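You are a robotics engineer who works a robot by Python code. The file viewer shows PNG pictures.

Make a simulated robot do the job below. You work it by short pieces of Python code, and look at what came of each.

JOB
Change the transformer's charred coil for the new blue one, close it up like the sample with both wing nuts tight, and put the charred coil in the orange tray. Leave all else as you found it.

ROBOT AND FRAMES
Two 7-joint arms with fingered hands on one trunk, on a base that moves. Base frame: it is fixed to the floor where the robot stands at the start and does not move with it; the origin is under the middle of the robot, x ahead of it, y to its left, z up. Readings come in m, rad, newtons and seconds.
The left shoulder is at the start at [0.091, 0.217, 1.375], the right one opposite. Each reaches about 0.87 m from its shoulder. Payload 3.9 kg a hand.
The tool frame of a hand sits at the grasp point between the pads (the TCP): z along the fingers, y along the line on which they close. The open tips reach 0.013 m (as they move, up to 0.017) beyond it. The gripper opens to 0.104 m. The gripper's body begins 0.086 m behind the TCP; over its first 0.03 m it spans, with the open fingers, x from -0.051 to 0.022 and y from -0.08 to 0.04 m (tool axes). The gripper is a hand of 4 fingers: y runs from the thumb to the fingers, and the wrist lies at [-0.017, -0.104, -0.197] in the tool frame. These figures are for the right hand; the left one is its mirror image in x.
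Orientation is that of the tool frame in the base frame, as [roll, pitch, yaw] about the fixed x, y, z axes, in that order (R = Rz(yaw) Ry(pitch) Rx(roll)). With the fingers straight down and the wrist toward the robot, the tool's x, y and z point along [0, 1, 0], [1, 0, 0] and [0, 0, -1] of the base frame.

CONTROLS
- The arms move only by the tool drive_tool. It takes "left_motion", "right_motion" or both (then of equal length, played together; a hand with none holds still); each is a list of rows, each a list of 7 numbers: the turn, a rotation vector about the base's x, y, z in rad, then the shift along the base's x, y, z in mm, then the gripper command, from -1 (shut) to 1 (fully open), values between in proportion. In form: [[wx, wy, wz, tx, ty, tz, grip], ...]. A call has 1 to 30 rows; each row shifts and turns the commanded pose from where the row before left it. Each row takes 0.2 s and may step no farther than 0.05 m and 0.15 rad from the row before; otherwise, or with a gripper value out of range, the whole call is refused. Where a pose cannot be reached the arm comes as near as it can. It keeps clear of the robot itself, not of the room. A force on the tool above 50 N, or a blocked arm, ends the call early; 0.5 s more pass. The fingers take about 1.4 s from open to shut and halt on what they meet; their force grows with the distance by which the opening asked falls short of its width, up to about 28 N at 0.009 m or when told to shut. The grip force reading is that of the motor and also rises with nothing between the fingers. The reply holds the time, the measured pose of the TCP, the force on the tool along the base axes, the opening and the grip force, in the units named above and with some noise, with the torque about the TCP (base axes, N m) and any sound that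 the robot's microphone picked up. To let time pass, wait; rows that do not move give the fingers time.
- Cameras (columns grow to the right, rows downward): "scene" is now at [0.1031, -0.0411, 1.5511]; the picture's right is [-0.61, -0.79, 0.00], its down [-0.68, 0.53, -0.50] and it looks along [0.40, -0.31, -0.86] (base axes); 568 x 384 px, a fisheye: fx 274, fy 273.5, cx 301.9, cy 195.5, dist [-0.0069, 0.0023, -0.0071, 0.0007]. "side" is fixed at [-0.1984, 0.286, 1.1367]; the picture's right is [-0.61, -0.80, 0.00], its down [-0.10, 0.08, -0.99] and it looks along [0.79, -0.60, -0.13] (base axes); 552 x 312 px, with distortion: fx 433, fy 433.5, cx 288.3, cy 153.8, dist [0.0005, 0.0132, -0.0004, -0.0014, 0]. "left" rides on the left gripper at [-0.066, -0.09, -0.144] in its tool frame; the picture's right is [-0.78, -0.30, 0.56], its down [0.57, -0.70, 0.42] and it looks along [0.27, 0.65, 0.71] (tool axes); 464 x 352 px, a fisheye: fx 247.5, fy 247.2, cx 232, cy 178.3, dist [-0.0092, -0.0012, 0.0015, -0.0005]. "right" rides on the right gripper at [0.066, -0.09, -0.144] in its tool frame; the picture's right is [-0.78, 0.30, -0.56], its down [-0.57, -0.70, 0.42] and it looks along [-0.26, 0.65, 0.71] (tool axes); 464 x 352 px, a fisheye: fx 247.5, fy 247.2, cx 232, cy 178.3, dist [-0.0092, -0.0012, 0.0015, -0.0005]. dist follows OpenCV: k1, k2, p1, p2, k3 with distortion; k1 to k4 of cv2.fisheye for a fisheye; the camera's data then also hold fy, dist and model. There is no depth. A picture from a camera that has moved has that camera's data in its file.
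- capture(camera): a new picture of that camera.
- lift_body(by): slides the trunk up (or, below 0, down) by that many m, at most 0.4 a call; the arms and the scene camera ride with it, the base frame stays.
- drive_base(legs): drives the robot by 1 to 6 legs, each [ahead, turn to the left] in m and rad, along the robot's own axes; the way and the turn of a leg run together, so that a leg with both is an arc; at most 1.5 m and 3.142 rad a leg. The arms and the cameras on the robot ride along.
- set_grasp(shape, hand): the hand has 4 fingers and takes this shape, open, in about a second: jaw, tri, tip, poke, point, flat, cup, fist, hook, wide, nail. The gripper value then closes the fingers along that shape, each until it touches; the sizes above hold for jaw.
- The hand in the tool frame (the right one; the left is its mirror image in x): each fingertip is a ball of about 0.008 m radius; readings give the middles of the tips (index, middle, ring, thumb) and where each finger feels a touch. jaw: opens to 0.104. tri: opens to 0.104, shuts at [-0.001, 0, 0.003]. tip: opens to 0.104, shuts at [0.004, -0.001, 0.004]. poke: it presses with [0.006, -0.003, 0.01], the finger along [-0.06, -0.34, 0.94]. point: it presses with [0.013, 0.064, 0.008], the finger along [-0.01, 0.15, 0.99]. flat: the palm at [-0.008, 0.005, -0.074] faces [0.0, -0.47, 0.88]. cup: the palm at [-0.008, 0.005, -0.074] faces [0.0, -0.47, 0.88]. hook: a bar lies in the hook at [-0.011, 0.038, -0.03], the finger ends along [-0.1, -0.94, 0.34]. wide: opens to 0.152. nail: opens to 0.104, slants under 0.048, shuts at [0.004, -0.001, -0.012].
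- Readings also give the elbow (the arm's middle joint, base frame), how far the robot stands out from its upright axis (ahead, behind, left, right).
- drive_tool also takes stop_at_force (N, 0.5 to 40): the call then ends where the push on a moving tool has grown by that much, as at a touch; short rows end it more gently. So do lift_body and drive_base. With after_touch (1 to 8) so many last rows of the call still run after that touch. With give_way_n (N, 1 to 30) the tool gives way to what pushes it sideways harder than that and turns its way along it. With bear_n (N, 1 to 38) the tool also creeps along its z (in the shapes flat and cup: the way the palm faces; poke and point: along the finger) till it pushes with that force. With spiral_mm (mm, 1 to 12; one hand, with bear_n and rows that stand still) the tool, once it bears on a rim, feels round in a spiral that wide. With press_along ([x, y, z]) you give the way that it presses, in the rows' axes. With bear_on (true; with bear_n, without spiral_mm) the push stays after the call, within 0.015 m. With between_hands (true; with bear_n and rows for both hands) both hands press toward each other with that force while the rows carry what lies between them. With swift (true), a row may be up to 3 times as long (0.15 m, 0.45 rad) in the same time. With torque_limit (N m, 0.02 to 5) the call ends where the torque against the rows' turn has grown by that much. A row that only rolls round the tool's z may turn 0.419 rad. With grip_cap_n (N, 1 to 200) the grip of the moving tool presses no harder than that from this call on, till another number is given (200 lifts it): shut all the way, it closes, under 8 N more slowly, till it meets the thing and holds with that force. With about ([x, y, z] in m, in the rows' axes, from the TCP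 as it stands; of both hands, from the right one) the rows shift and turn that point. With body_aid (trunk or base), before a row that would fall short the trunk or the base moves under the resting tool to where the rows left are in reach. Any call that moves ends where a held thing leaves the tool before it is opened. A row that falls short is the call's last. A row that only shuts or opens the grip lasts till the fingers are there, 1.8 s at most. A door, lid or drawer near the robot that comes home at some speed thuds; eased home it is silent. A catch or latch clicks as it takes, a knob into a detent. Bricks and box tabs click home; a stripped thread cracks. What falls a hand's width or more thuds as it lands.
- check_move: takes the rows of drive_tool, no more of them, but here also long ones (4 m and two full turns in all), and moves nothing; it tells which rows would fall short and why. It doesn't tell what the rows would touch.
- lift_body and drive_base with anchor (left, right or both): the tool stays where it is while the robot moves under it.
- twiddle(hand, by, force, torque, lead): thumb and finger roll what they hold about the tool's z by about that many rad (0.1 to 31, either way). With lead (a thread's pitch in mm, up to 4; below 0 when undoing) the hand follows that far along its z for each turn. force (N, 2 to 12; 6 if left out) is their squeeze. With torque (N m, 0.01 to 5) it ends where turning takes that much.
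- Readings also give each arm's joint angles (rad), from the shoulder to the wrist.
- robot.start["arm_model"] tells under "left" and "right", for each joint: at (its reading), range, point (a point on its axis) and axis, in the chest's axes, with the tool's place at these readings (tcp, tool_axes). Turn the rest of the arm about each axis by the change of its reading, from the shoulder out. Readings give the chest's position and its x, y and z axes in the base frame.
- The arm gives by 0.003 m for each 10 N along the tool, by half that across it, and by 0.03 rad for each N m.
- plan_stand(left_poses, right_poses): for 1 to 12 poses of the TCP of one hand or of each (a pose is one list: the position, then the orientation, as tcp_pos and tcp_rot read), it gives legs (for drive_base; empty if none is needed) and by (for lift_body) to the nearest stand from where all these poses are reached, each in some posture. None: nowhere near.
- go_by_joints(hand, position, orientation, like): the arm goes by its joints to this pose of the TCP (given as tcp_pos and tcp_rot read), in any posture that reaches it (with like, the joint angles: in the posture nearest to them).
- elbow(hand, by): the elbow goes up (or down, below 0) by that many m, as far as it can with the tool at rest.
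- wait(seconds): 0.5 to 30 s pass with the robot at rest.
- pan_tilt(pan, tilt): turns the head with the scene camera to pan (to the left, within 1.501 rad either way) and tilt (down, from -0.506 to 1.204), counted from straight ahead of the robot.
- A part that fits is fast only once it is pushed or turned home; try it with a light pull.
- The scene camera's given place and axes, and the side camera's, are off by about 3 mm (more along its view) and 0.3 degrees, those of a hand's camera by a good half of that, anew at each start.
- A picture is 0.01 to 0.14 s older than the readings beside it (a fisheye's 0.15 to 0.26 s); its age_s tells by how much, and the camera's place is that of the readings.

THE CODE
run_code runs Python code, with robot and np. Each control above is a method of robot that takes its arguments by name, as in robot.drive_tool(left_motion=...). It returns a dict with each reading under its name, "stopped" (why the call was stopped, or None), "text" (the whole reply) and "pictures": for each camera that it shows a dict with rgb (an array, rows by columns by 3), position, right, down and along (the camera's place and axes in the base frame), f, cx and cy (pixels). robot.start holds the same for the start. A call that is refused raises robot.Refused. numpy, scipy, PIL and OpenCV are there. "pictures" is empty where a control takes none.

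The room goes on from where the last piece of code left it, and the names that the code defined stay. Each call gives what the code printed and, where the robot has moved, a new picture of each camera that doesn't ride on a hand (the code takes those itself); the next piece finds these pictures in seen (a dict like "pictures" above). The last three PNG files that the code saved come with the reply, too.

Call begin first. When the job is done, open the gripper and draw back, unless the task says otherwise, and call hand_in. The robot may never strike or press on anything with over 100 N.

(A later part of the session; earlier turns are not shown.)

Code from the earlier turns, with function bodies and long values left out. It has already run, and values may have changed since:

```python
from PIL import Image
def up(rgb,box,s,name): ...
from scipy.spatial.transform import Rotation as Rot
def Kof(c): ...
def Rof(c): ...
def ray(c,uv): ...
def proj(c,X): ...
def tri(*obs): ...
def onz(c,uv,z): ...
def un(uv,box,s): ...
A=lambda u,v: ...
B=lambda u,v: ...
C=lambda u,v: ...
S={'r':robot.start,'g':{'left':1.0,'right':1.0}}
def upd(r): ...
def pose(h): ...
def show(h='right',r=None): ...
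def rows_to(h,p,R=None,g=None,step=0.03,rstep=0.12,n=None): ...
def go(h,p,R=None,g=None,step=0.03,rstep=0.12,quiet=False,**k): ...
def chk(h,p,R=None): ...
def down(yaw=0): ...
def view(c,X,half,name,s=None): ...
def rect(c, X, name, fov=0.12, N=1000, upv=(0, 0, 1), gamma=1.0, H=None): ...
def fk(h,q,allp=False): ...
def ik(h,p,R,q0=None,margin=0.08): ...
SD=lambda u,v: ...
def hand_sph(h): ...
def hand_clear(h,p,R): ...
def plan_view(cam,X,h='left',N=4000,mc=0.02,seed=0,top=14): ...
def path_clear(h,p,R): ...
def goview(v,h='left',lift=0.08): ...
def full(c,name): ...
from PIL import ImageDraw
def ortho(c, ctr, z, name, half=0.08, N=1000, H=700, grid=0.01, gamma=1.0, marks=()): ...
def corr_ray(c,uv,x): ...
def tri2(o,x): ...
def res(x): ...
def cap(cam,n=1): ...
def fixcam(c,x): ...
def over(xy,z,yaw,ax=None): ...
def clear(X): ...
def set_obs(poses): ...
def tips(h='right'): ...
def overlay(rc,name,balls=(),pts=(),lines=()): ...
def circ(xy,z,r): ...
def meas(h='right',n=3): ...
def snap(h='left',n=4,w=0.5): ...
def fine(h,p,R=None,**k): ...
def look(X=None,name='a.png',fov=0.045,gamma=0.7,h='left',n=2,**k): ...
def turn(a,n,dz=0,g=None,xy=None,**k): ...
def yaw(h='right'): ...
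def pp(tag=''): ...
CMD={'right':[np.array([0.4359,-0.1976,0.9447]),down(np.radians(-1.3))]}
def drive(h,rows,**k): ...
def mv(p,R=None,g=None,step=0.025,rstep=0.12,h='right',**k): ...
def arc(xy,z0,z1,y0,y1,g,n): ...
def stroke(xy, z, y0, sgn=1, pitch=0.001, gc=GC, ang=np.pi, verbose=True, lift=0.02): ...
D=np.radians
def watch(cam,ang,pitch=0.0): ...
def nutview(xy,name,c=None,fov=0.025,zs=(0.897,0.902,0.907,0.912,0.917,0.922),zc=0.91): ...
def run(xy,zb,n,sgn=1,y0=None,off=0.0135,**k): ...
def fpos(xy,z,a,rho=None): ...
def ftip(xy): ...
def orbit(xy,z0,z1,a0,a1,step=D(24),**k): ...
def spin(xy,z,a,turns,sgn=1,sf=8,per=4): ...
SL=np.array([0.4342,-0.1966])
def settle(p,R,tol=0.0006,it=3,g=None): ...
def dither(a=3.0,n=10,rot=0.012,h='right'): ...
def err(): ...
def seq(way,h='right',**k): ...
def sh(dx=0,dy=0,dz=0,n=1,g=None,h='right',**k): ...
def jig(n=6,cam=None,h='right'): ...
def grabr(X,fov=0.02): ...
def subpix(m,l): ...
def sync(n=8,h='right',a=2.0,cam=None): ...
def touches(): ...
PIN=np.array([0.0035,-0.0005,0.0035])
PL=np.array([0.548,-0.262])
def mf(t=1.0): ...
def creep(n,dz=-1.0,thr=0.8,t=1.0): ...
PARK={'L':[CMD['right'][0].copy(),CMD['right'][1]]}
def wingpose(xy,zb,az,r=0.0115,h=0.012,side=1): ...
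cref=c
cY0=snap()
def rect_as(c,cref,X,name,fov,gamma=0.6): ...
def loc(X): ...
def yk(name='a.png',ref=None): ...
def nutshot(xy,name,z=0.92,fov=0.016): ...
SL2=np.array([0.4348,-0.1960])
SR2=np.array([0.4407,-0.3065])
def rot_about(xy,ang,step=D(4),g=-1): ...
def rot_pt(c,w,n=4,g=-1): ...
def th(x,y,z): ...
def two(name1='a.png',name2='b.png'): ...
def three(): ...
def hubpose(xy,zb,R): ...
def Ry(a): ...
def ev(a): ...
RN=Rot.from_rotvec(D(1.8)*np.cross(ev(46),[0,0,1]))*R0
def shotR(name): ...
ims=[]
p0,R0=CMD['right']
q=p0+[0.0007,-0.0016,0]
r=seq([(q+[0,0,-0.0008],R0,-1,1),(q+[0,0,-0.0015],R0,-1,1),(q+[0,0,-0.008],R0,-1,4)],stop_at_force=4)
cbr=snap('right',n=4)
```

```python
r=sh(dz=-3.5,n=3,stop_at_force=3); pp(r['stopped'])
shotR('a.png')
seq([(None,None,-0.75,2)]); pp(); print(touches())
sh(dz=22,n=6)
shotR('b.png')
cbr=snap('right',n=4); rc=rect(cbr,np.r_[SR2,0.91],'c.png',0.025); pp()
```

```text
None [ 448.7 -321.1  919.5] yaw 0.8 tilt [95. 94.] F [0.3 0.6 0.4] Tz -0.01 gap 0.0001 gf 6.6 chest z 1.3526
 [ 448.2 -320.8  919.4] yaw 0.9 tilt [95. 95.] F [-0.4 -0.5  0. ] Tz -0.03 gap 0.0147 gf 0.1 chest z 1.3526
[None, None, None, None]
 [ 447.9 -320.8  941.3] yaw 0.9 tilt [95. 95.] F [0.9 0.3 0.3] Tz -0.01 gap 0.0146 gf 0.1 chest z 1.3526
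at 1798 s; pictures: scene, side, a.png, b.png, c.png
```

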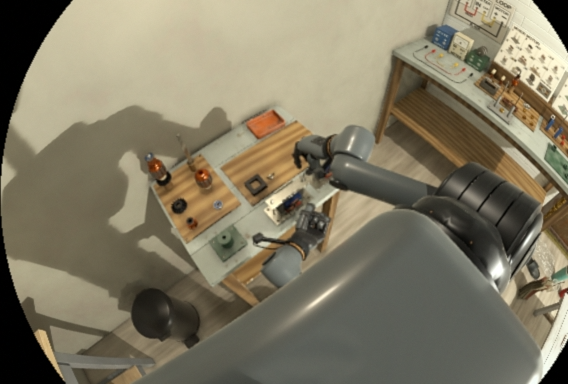

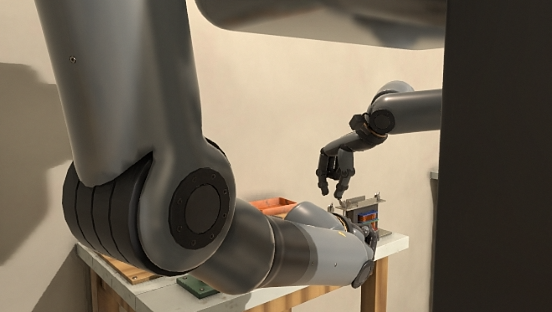

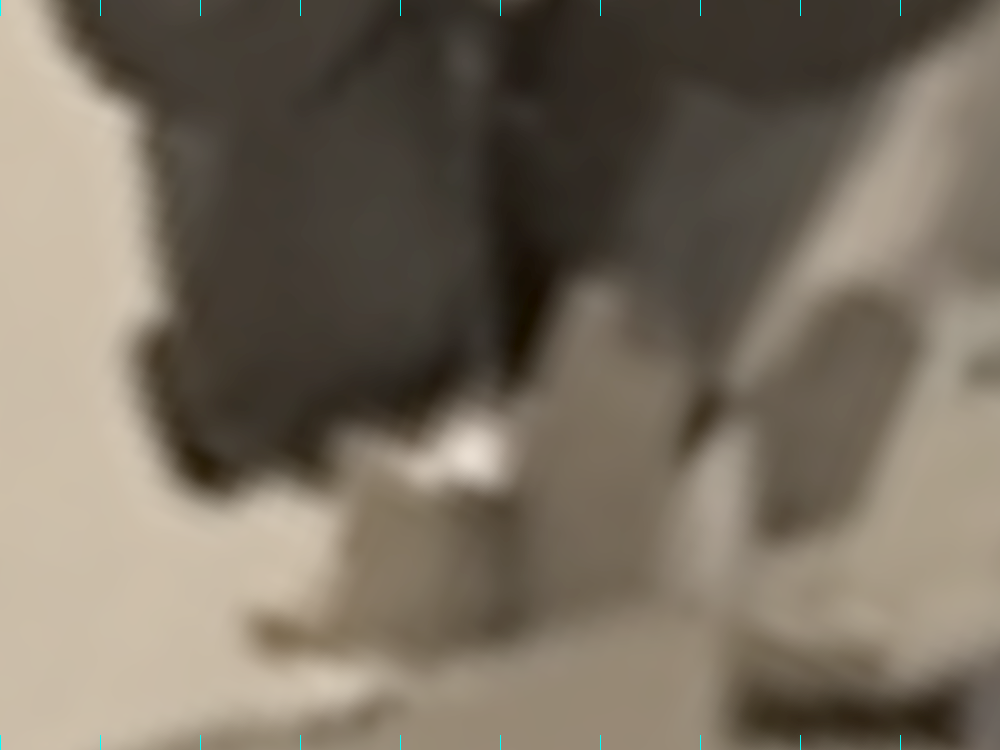

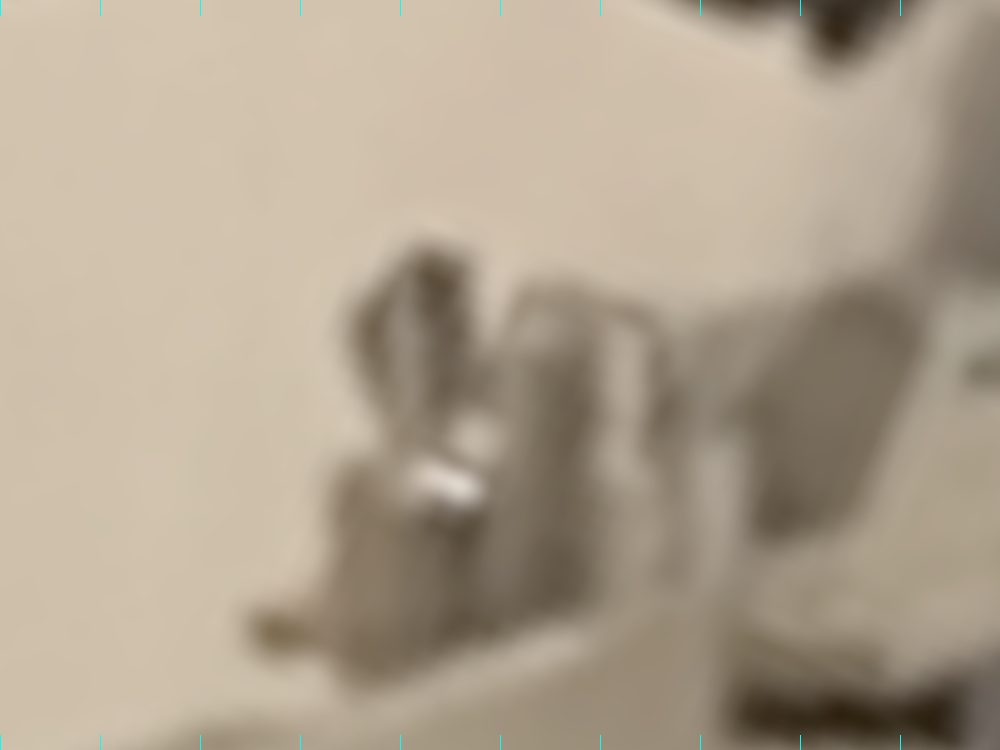

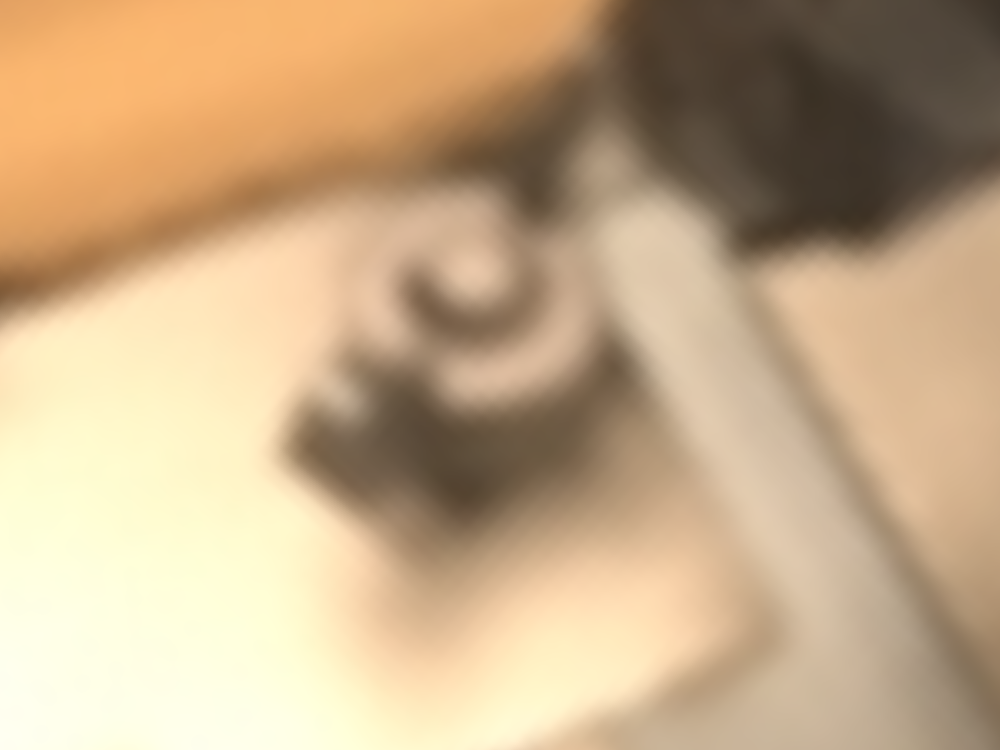

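```python
SR3=np.array([0.4412,-0.3079])
print(PARK['L'][0],PARK['L'][1].as_euler('xyz'),PL)
pL,RL_=PARK['L']; print('pinch then',pL+RL_.apply(PIN))
GP=-0.8
p,R=wingpose(PL,0.830,D(94),r=0.012,h=0.012,side=-1)
sh(dz=20,n=2,g=GP)
mv([p[0],p[1],0.96],R,GP,step=0.02,rstep=0.08)
mv(p+[0,-0.012,0.035],R,GP,step=0.015)
print(sync(6))
cbr=snap('right',n=4); o=ortho(cbr,PL,0.8465,'a.png',half=0.04,gamma=1.0,marks=[PL])
cl=snap(n=4); rL=rect(cl,np.r_[PL,0.84],'b.png',0.035,gamma=0.7); print(rL['right'],rL['along'])
```

```text
[ 0.5465 -0.254   0.8455] [-3.1412  0.0002  1.222 ] [ 0.548 -0.262]
pinch then [ 0.5472 -0.2505  0.842 ]
(array([ 0.07,  0.48, -0.17]), array([0.6 , 0.48, 0.51]), array([5.3, 2.4, 5.2]))
[-0.6017 -0.7987  0.    ] [ 0.7455 -0.5616 -0.359 ]
at 1814 s; pictures: scene, side, a.png, b.png
```

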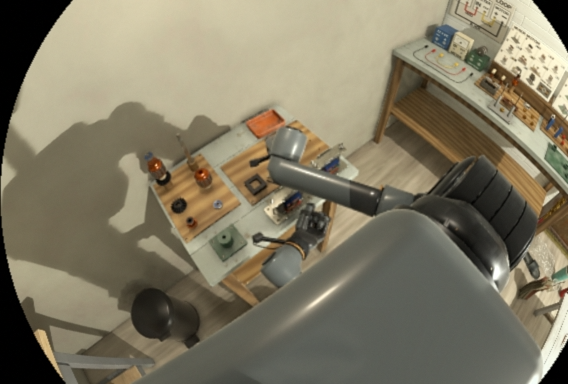

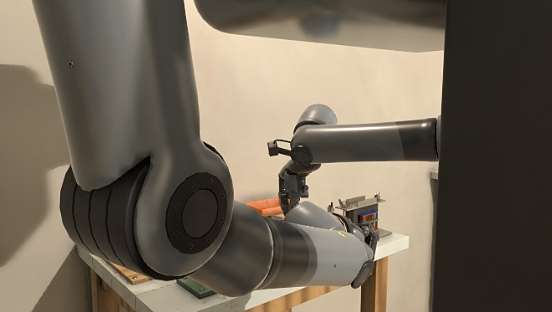

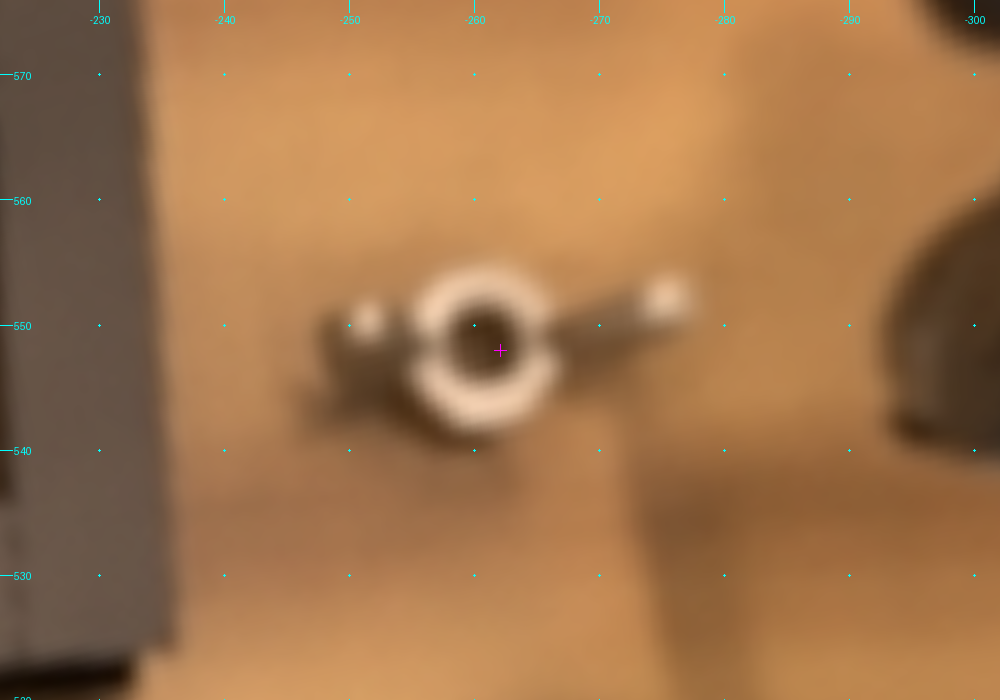

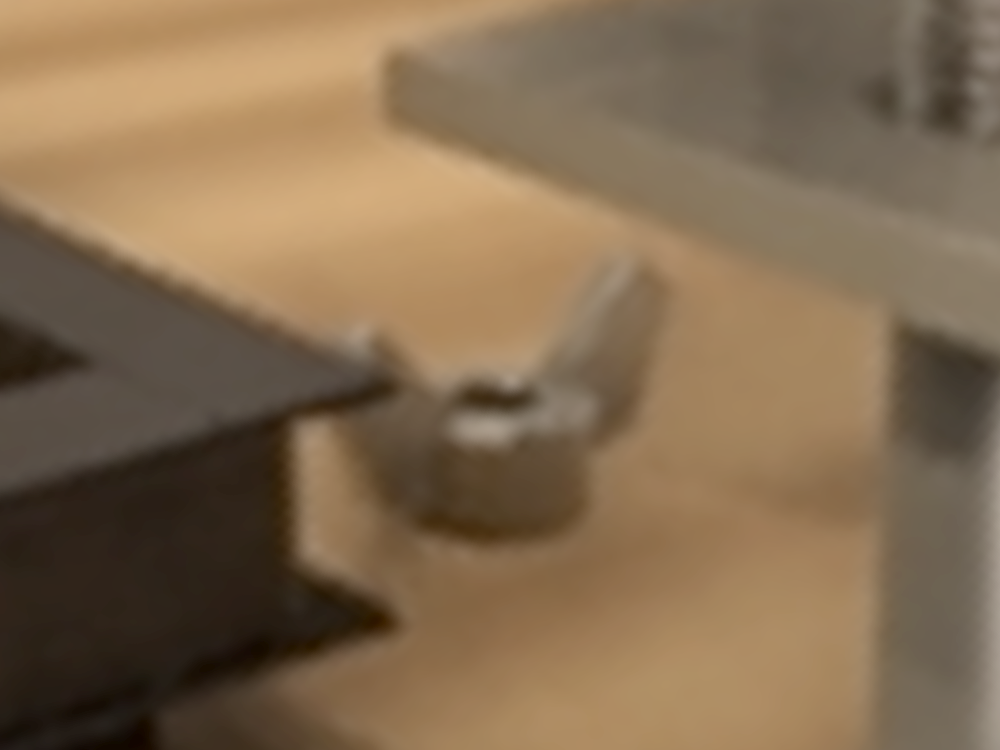

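```python
Rpk=Rot.from_euler('z',D(94.6-136+2))*RN
p,R=hubpose((0.5478,-0.2623),0.8308,Rpk)
mv(p+[0,0,0.02],R,GP,step=0.008,rstep=0.04)
r=mv(p+[0,0,0.003],R,GP,step=0.003,stop_at_force=2.5); print(r['stopped'],touches())
if not r['stopped']: ok=creep(3,-1.0,0.6,t=0.6)
print(tips(),touches())
cl=snap(n=2); rect(cl,np.r_[PL,0.84],'a.png',0.035,gamma=0.7)
```

```text
None [None, None, None, None]
  cmd z 846.3 meas 846.6 [ 0.16 -0.19  0.13]
  cmd z 845.3 meas 846.4 [0.45 0.01 0.21]
  cmd z 844.3 meas 844.2 [0.36 0.23 0.17]
[[ 0.5636 -0.2756  0.8416]
 [ 0.5352 -0.2874  0.8883]
 [ 0.5222 -0.3031  0.895 ]
 [ 0.5361 -0.2716  0.8397]] [None, None, None, None]
at 1823 s; pictures: scene, side, a.png
```

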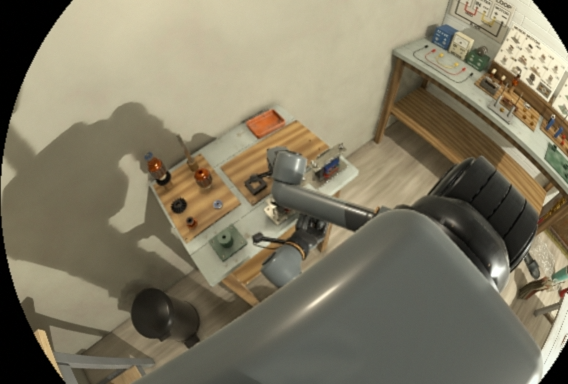

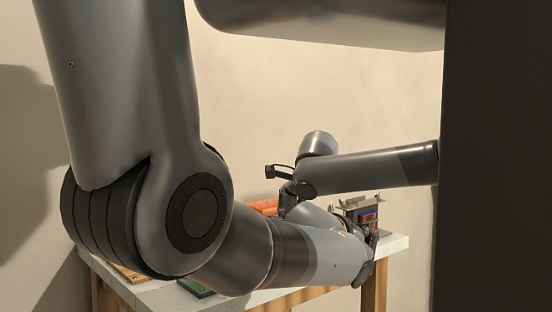

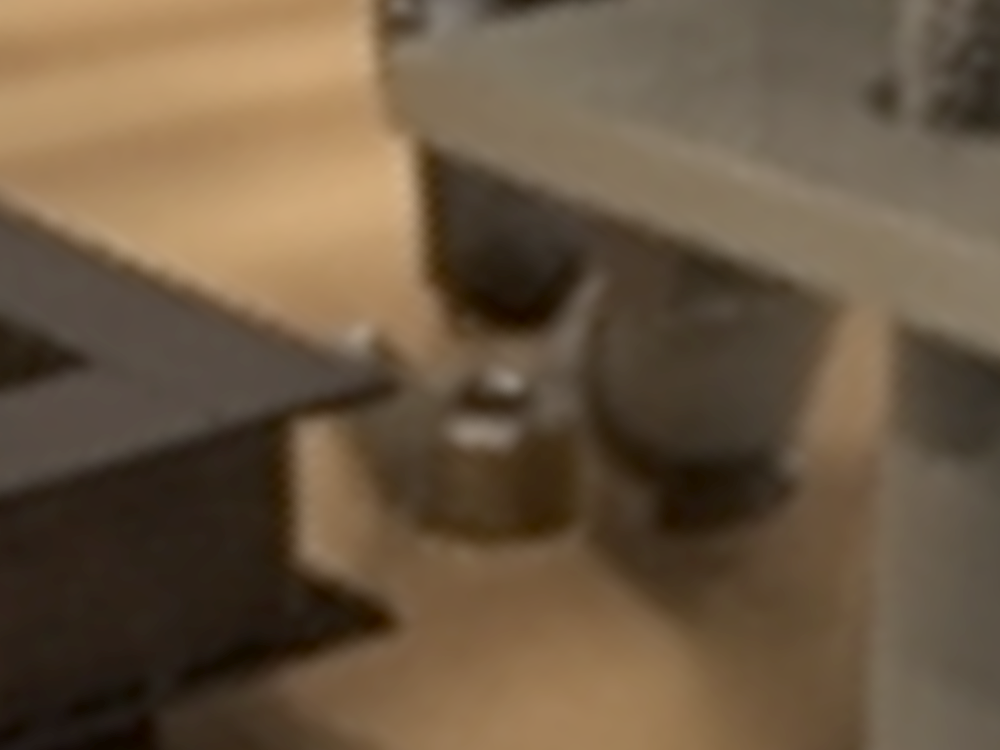

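```python
sh(dz=0.7,dy=-0.3)
seq([(None,None,-1,1)],grip_cap_n=6); seq([(None,None,-1,2)])
pp(); print(S['r']['right_fingertips'],touches())
if S['r']['right_gripper_force']>4.8:
    sh(dz=4,n=2); pp(); print(S['r']['right_fingertips'],touches())
    cl=snap(n=1,w=0); rect(cl,np.r_[PL,0.84],'c.png',0.035,gamma=0.7)
```

```text
[ 549.1 -276.7  845.7] yaw -25.8 tilt [130.  37.] F [ 0.3  0.3 -0.2] Tz 0.0 gap 0.0 gf 5.9 chest z 1.3497
[[0.0068, 0.0054, 0.0035], [-0.0114, -0.0031, -0.0556], [-0.0295, -0.0062, -0.0631], [-0.0012, -0.0069, 0.0027]] [array([0.0037, 0.001 , 0.0032]), None, None, array([ 0.0033, -0.0013,  0.0039])]
 [ 549.1 -277.6  848.3] yaw -25.8 tilt [130.  37.] F [-0.3  0.7  0.8] Tz 0.01 gap 0.0 gf 5.6 chest z 1.3497
[[0.0068, 0.0054, 0.0035], [-0.0106, -0.0018, -0.0567], [-0.03, -0.0052, -0.0638], [-0.0012, -0.0069, 0.0027]] [array([0.0042, 0.0009, 0.0049]), None, None, array([ 0.0036, -0.0014,  0.0034])]
at 1826 s; pictures: scene, side, c.png
```

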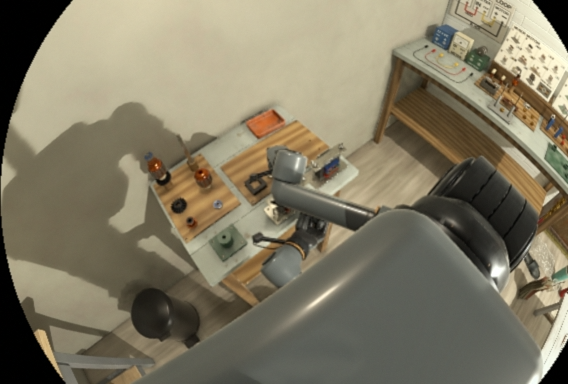

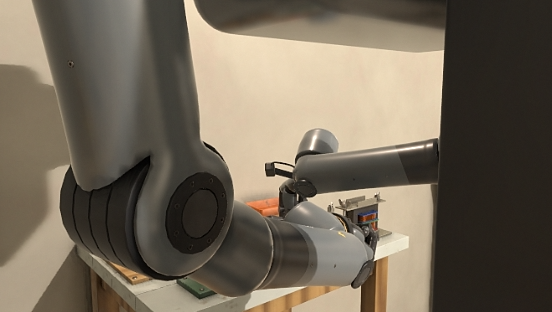

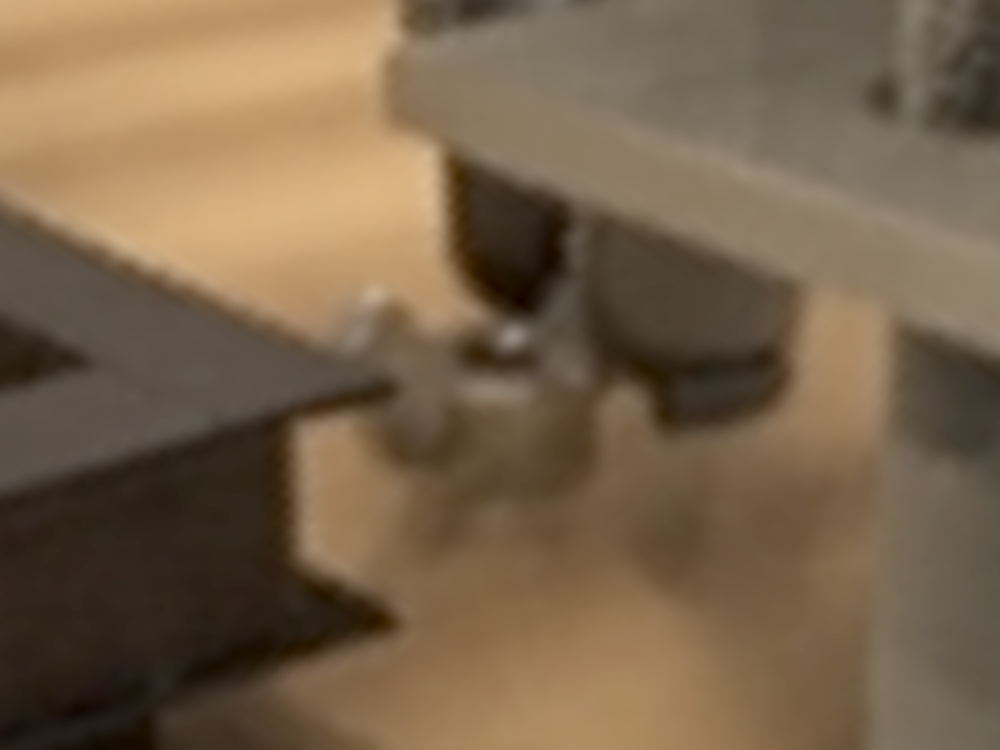

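```python
def quick(name):
    c=snap(n=1,w=0.5) ; rc=rect_as(c,cref,np.r_[SL,0.92],None,0.016,gamma=0.7)
    im=Image.fromarray(rc['rgb']); d=ImageDraw.Draw(im)
    for u in range(0,1000,100): d.line([(u,0),(u,15)],fill='cyan'); d.line([(u,735),(u,750)],fill='cyan')
    im.save(name)
R90=Rot.from_euler('z',D(90))*RN
r=seq([(*hubpose((0.5478,-0.2626),0.86,Rpk),-1,3),(*hubpose((0.5478,-0.2626),0.925,Rpk),-1,5),(*hubpose((0.47,-0.21),0.925,RN),-1,8),(*hubpose(SL2,0.922,RN),-1,4),(*hubpose(SL2,0.918,RN),-1,2)])
pp(r['stopped']); print(S['r']['right_fingertips'])
quick('a.png')
rot_about(SL2,D(90),step=D(6)); pp(); print(S['r']['right_fingertips'])
quick('b.png')
```

```text
None [ 445.1 -206.5  931.7] yaw 13.4 tilt [ 70. 112.] F [ 0.2 -0.2  0.5] Tz -0.01 gap 0.0 gf 6.0 chest z 1.3499
[[0.0068, 0.0054, 0.0035], [-0.0106, -0.0018, -0.0567], [-0.0296, -0.0045, -0.0649], [-0.0006, -0.0069, 0.0029]]
 [ 445.3 -184.9  931.7] yaw 103.7 tilt [-108.   78.] F [0.4 0.2 0.1] Tz -0.03 gap 0.0 gf 5.9 chest z 1.3499
[[0.0068, 0.0054, 0.0035], [-0.0106, -0.0018, -0.0567], [-0.0296, -0.0045, -0.0649], [-0.0006, -0.0069, 0.0029]]
at 1836 s; pictures: scene, side, a.png, b.png
```

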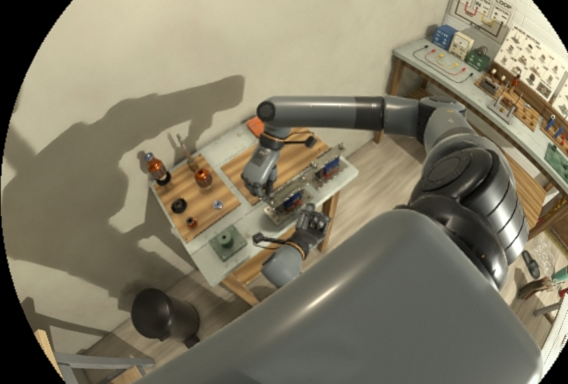

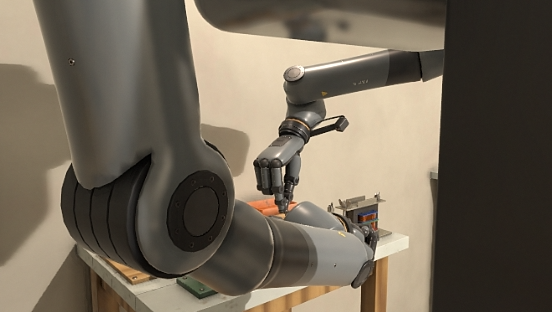

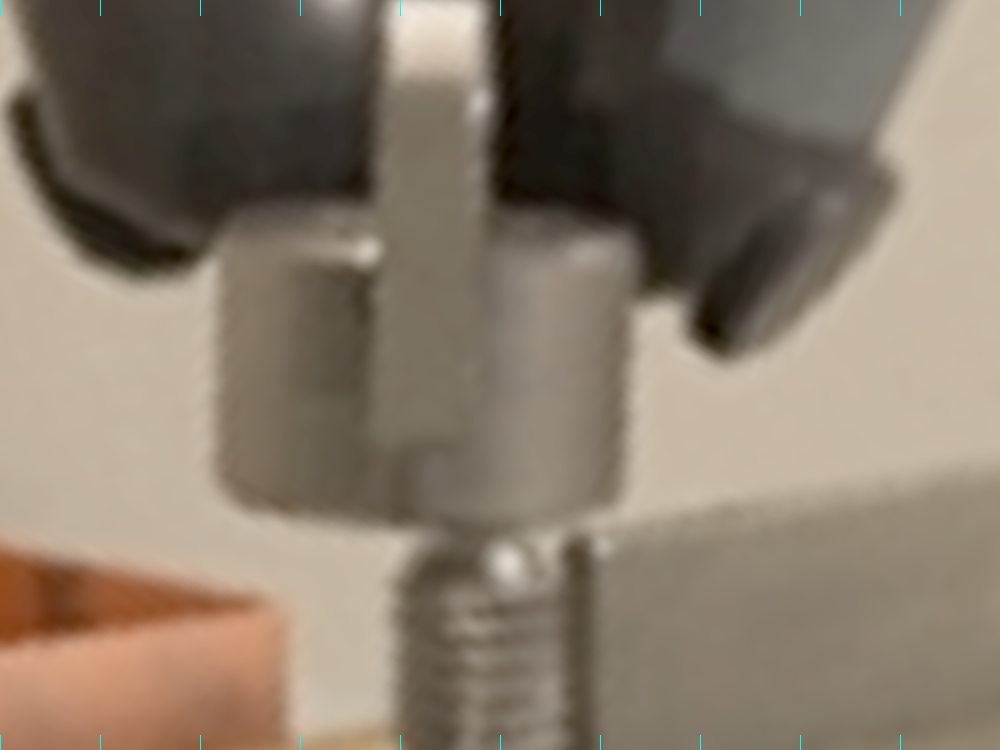

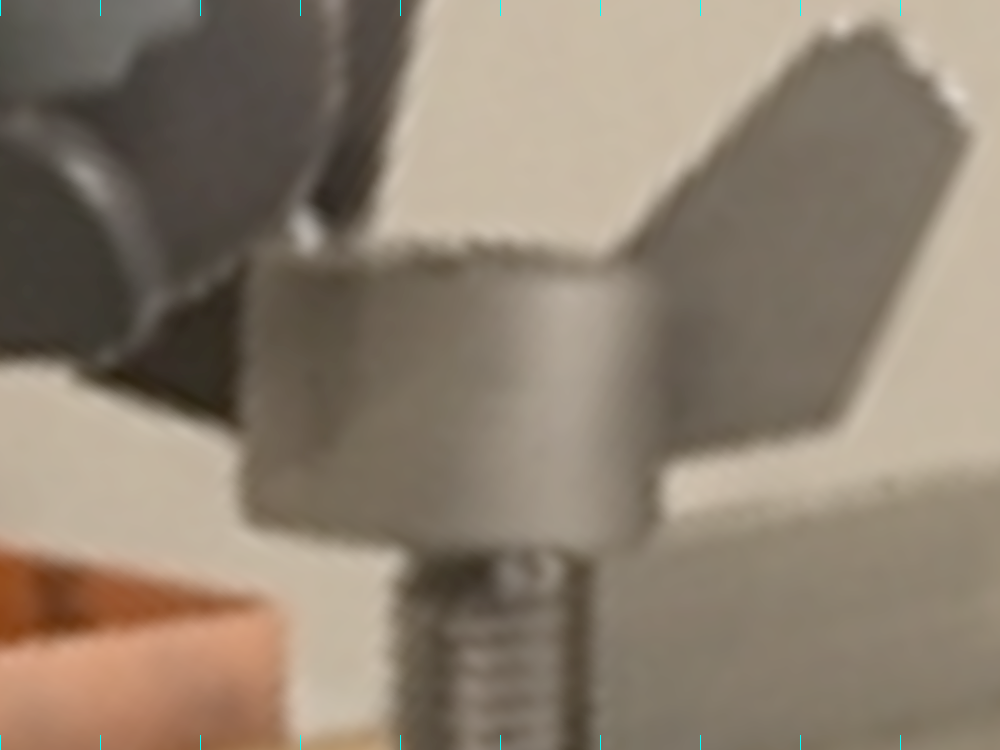

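```python
p0,R0=CMD['right']
hubw=np.r_[SL2,0.9143]+0.0018*ev(136)+0.0009*ev(46)
HUB=R0.inv().apply(hubw-p0); print(HUB)
w=D(3.0)*np.cross(ev(316),[0,0,1])+D(3.0)*np.cross(ev(226),[0,0,1])
R1=Rot.from_rotvec(w)*R0
seq([(p0+[0,0,0.001],R0,-1,1),(*hubpose(SL2,0.9153,R1),-1,4)])
quick('a.png')
r=seq([(*hubpose(SL2,0.910,R1),-1,4)],stop_at_force=3); pp(r['stopped']); print(S['r']['right_fingertips'])
quick('b.png')
```

```text
[ 0.012  -0.0069  0.0178]
None [ 447.5 -188.2  926.5] yaw 103.5 tilt [-112.    5.] F [ 0.2 -0.2  0.5] Tz -0.01 gap 0.0 gf 5.4 chest z 1.3499
[[0.0068, 0.0054, 0.0035], [-0.0106, -0.0018, -0.0567], [-0.0296, -0.0045, -0.0649], [-0.0006, -0.0069, 0.0029]]
at 1841 s; pictures: scene, side, a.png, b.png
```

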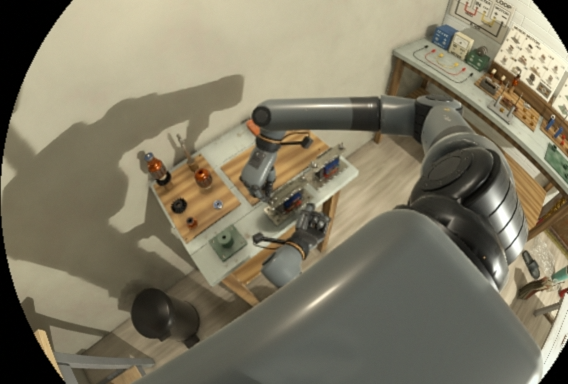

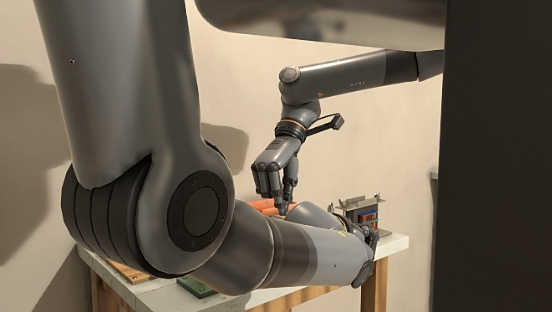

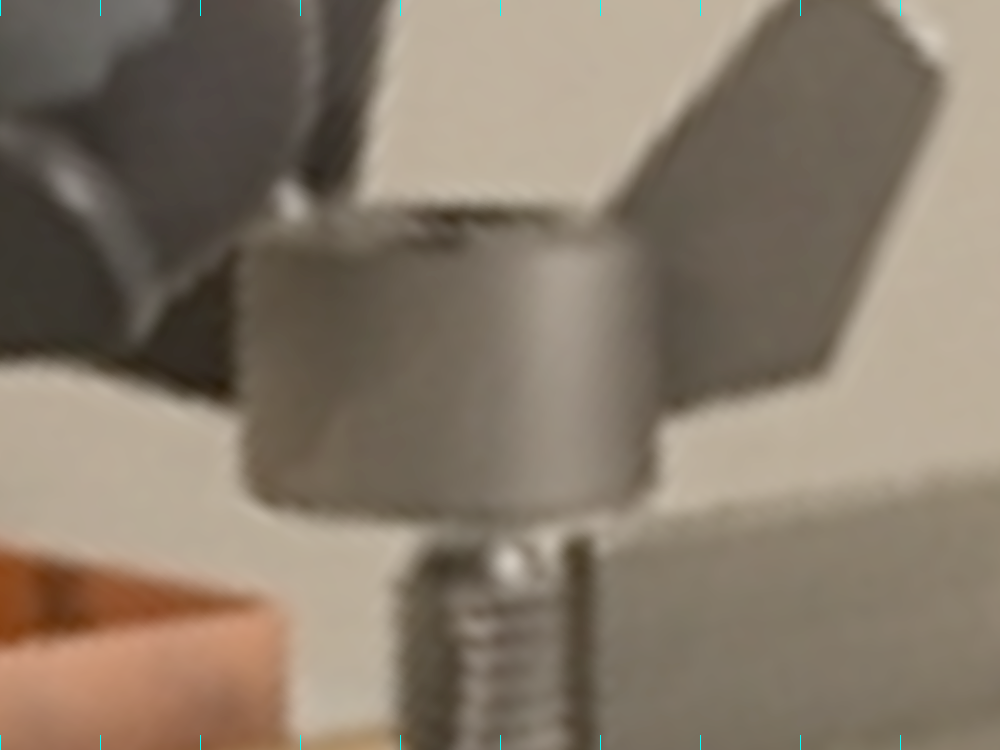

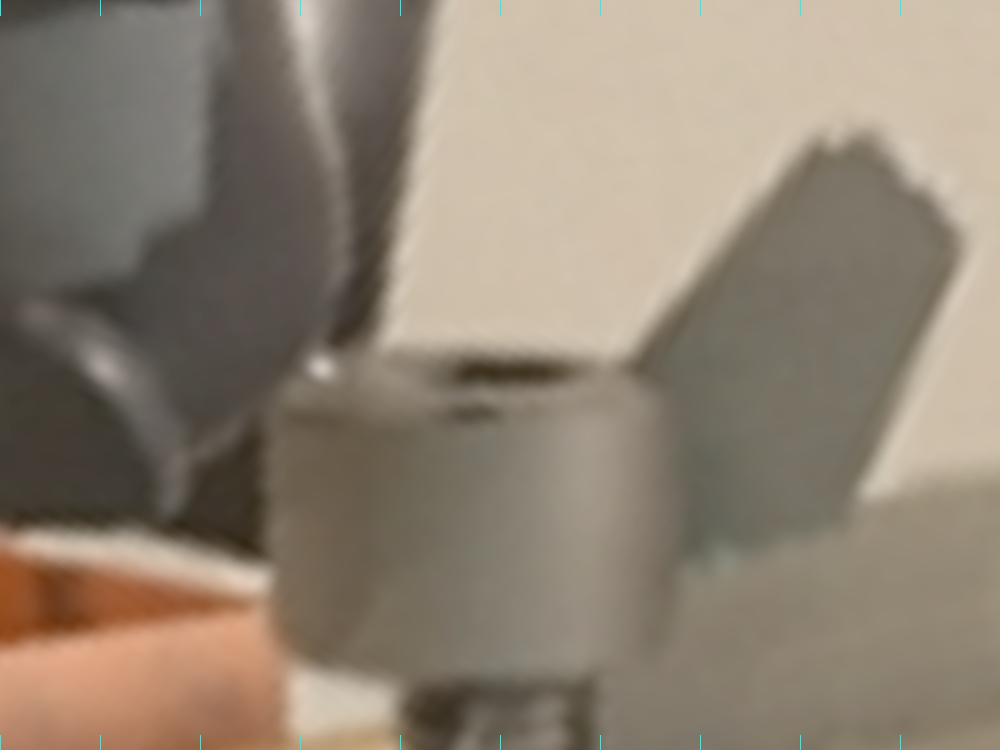

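```python
r=seq([(*hubpose(SL2,0.9030,R1),-1,5)],stop_at_force=2.5); pp(r['stopped']); print(S['r']['right_fingertips'])
nutview(SL,'a.png',c=snap(n=1))
way=[(*hubpose(SL2,0.9030-0.0003*t,Rot.from_euler('z',-D(90)*t)*R1),-1,1) for t in np.linspace(0,1,13)[1:]]
r=seq(way,stop_at_force=4); pp(r['stopped']); print(S['r']['right_fingertips'])
nutview(SL,'b.png',c=snap(n=1))
seq([(None,None,-0.75,2)]); print(touches())
sh(dz=24,n=6)
nutview(SL,'c.png')
```

```text
None [ 446.9 -187.5  918.5] yaw 103.5 tilt [-112.    5.] F [ 0.5 -1.  -0.6] Tz 0.02 gap 0.0 gf 5.5 chest z 1.3511
[[0.0074, 0.0045, 0.0045], [-0.0106, -0.0018, -0.0567], [-0.0296, -0.0045, -0.0649], [-0.0002, -0.0079, 0.0028]]
None [ 444.7 -208.   919.5] yaw 13.3 tilt [  5. 116.] F [ 1.8  0.4 -1.6] Tz 0.05 gap 0.0 gf 6.4 chest z 1.3488
[[0.0068, 0.0061, 0.0043], [-0.0106, -0.0018, -0.0567], [-0.0296, -0.0045, -0.0649], [-0.0001, -0.0072, 0.0026]]
[None, None, None, None]
at 1853 s; pictures: scene, side, a.png, b.png, c.png
```

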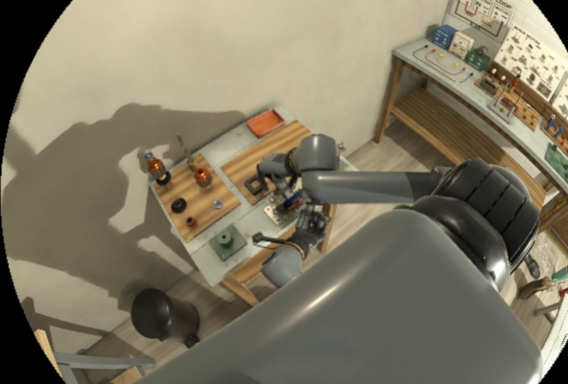

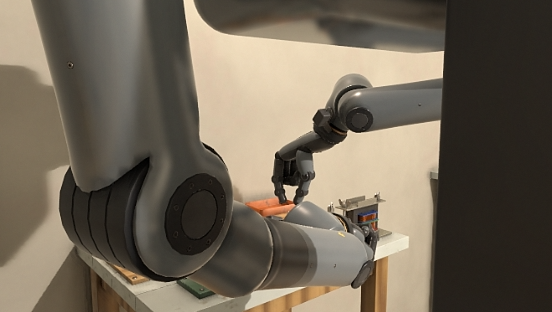

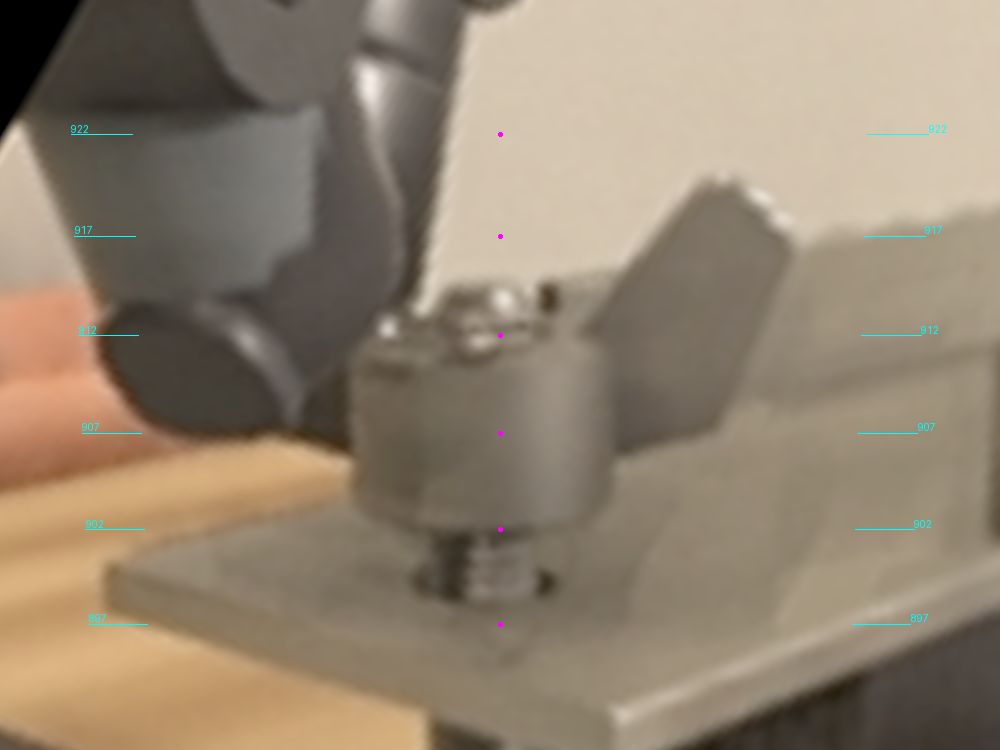

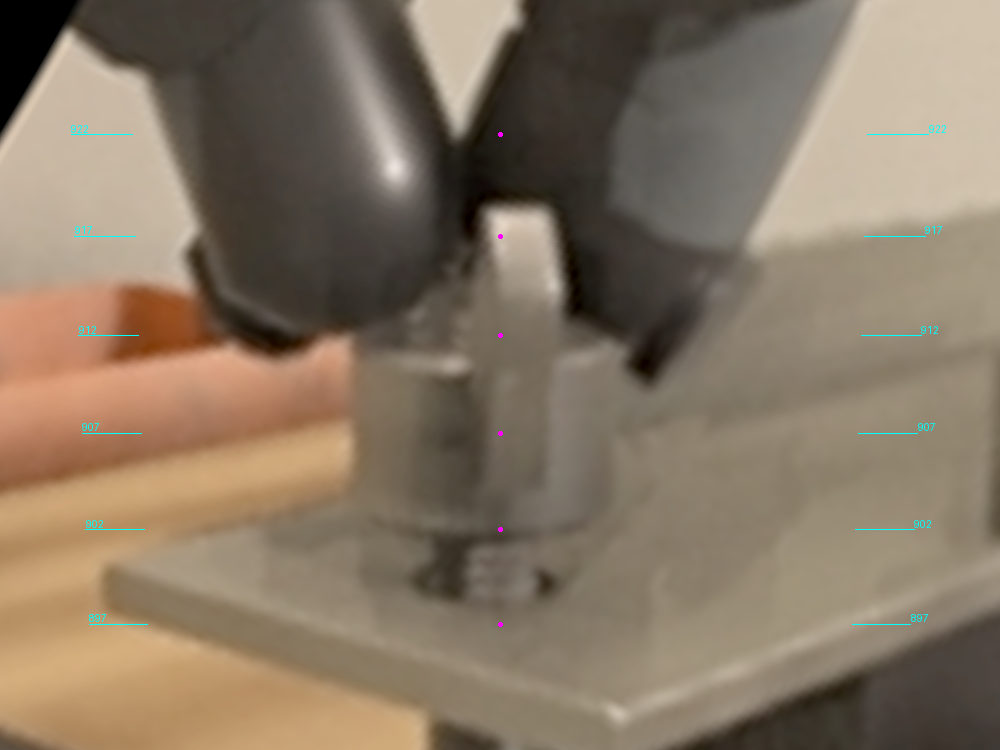

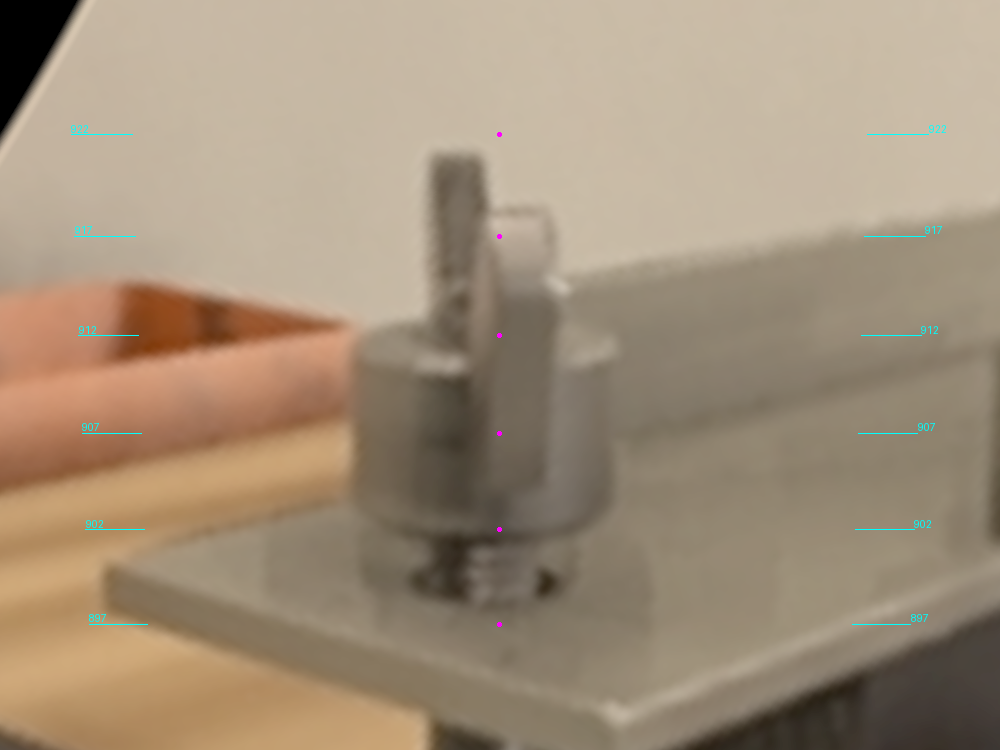

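```python
mv(CMD['right'][0]+[0.01,0,0.03],g=-0.75)
cb=yk('a.png')
a=rect_as(cb,cY0,[0.437,-0.25,0.875],'b.png',0.07)
b=rect(cY0,[0.437,-0.25,0.875],'c.png',0.07,gamma=0.6)
```

```text
at 1857 s; pictures: scene, side, a.png, b.png, c.png
```

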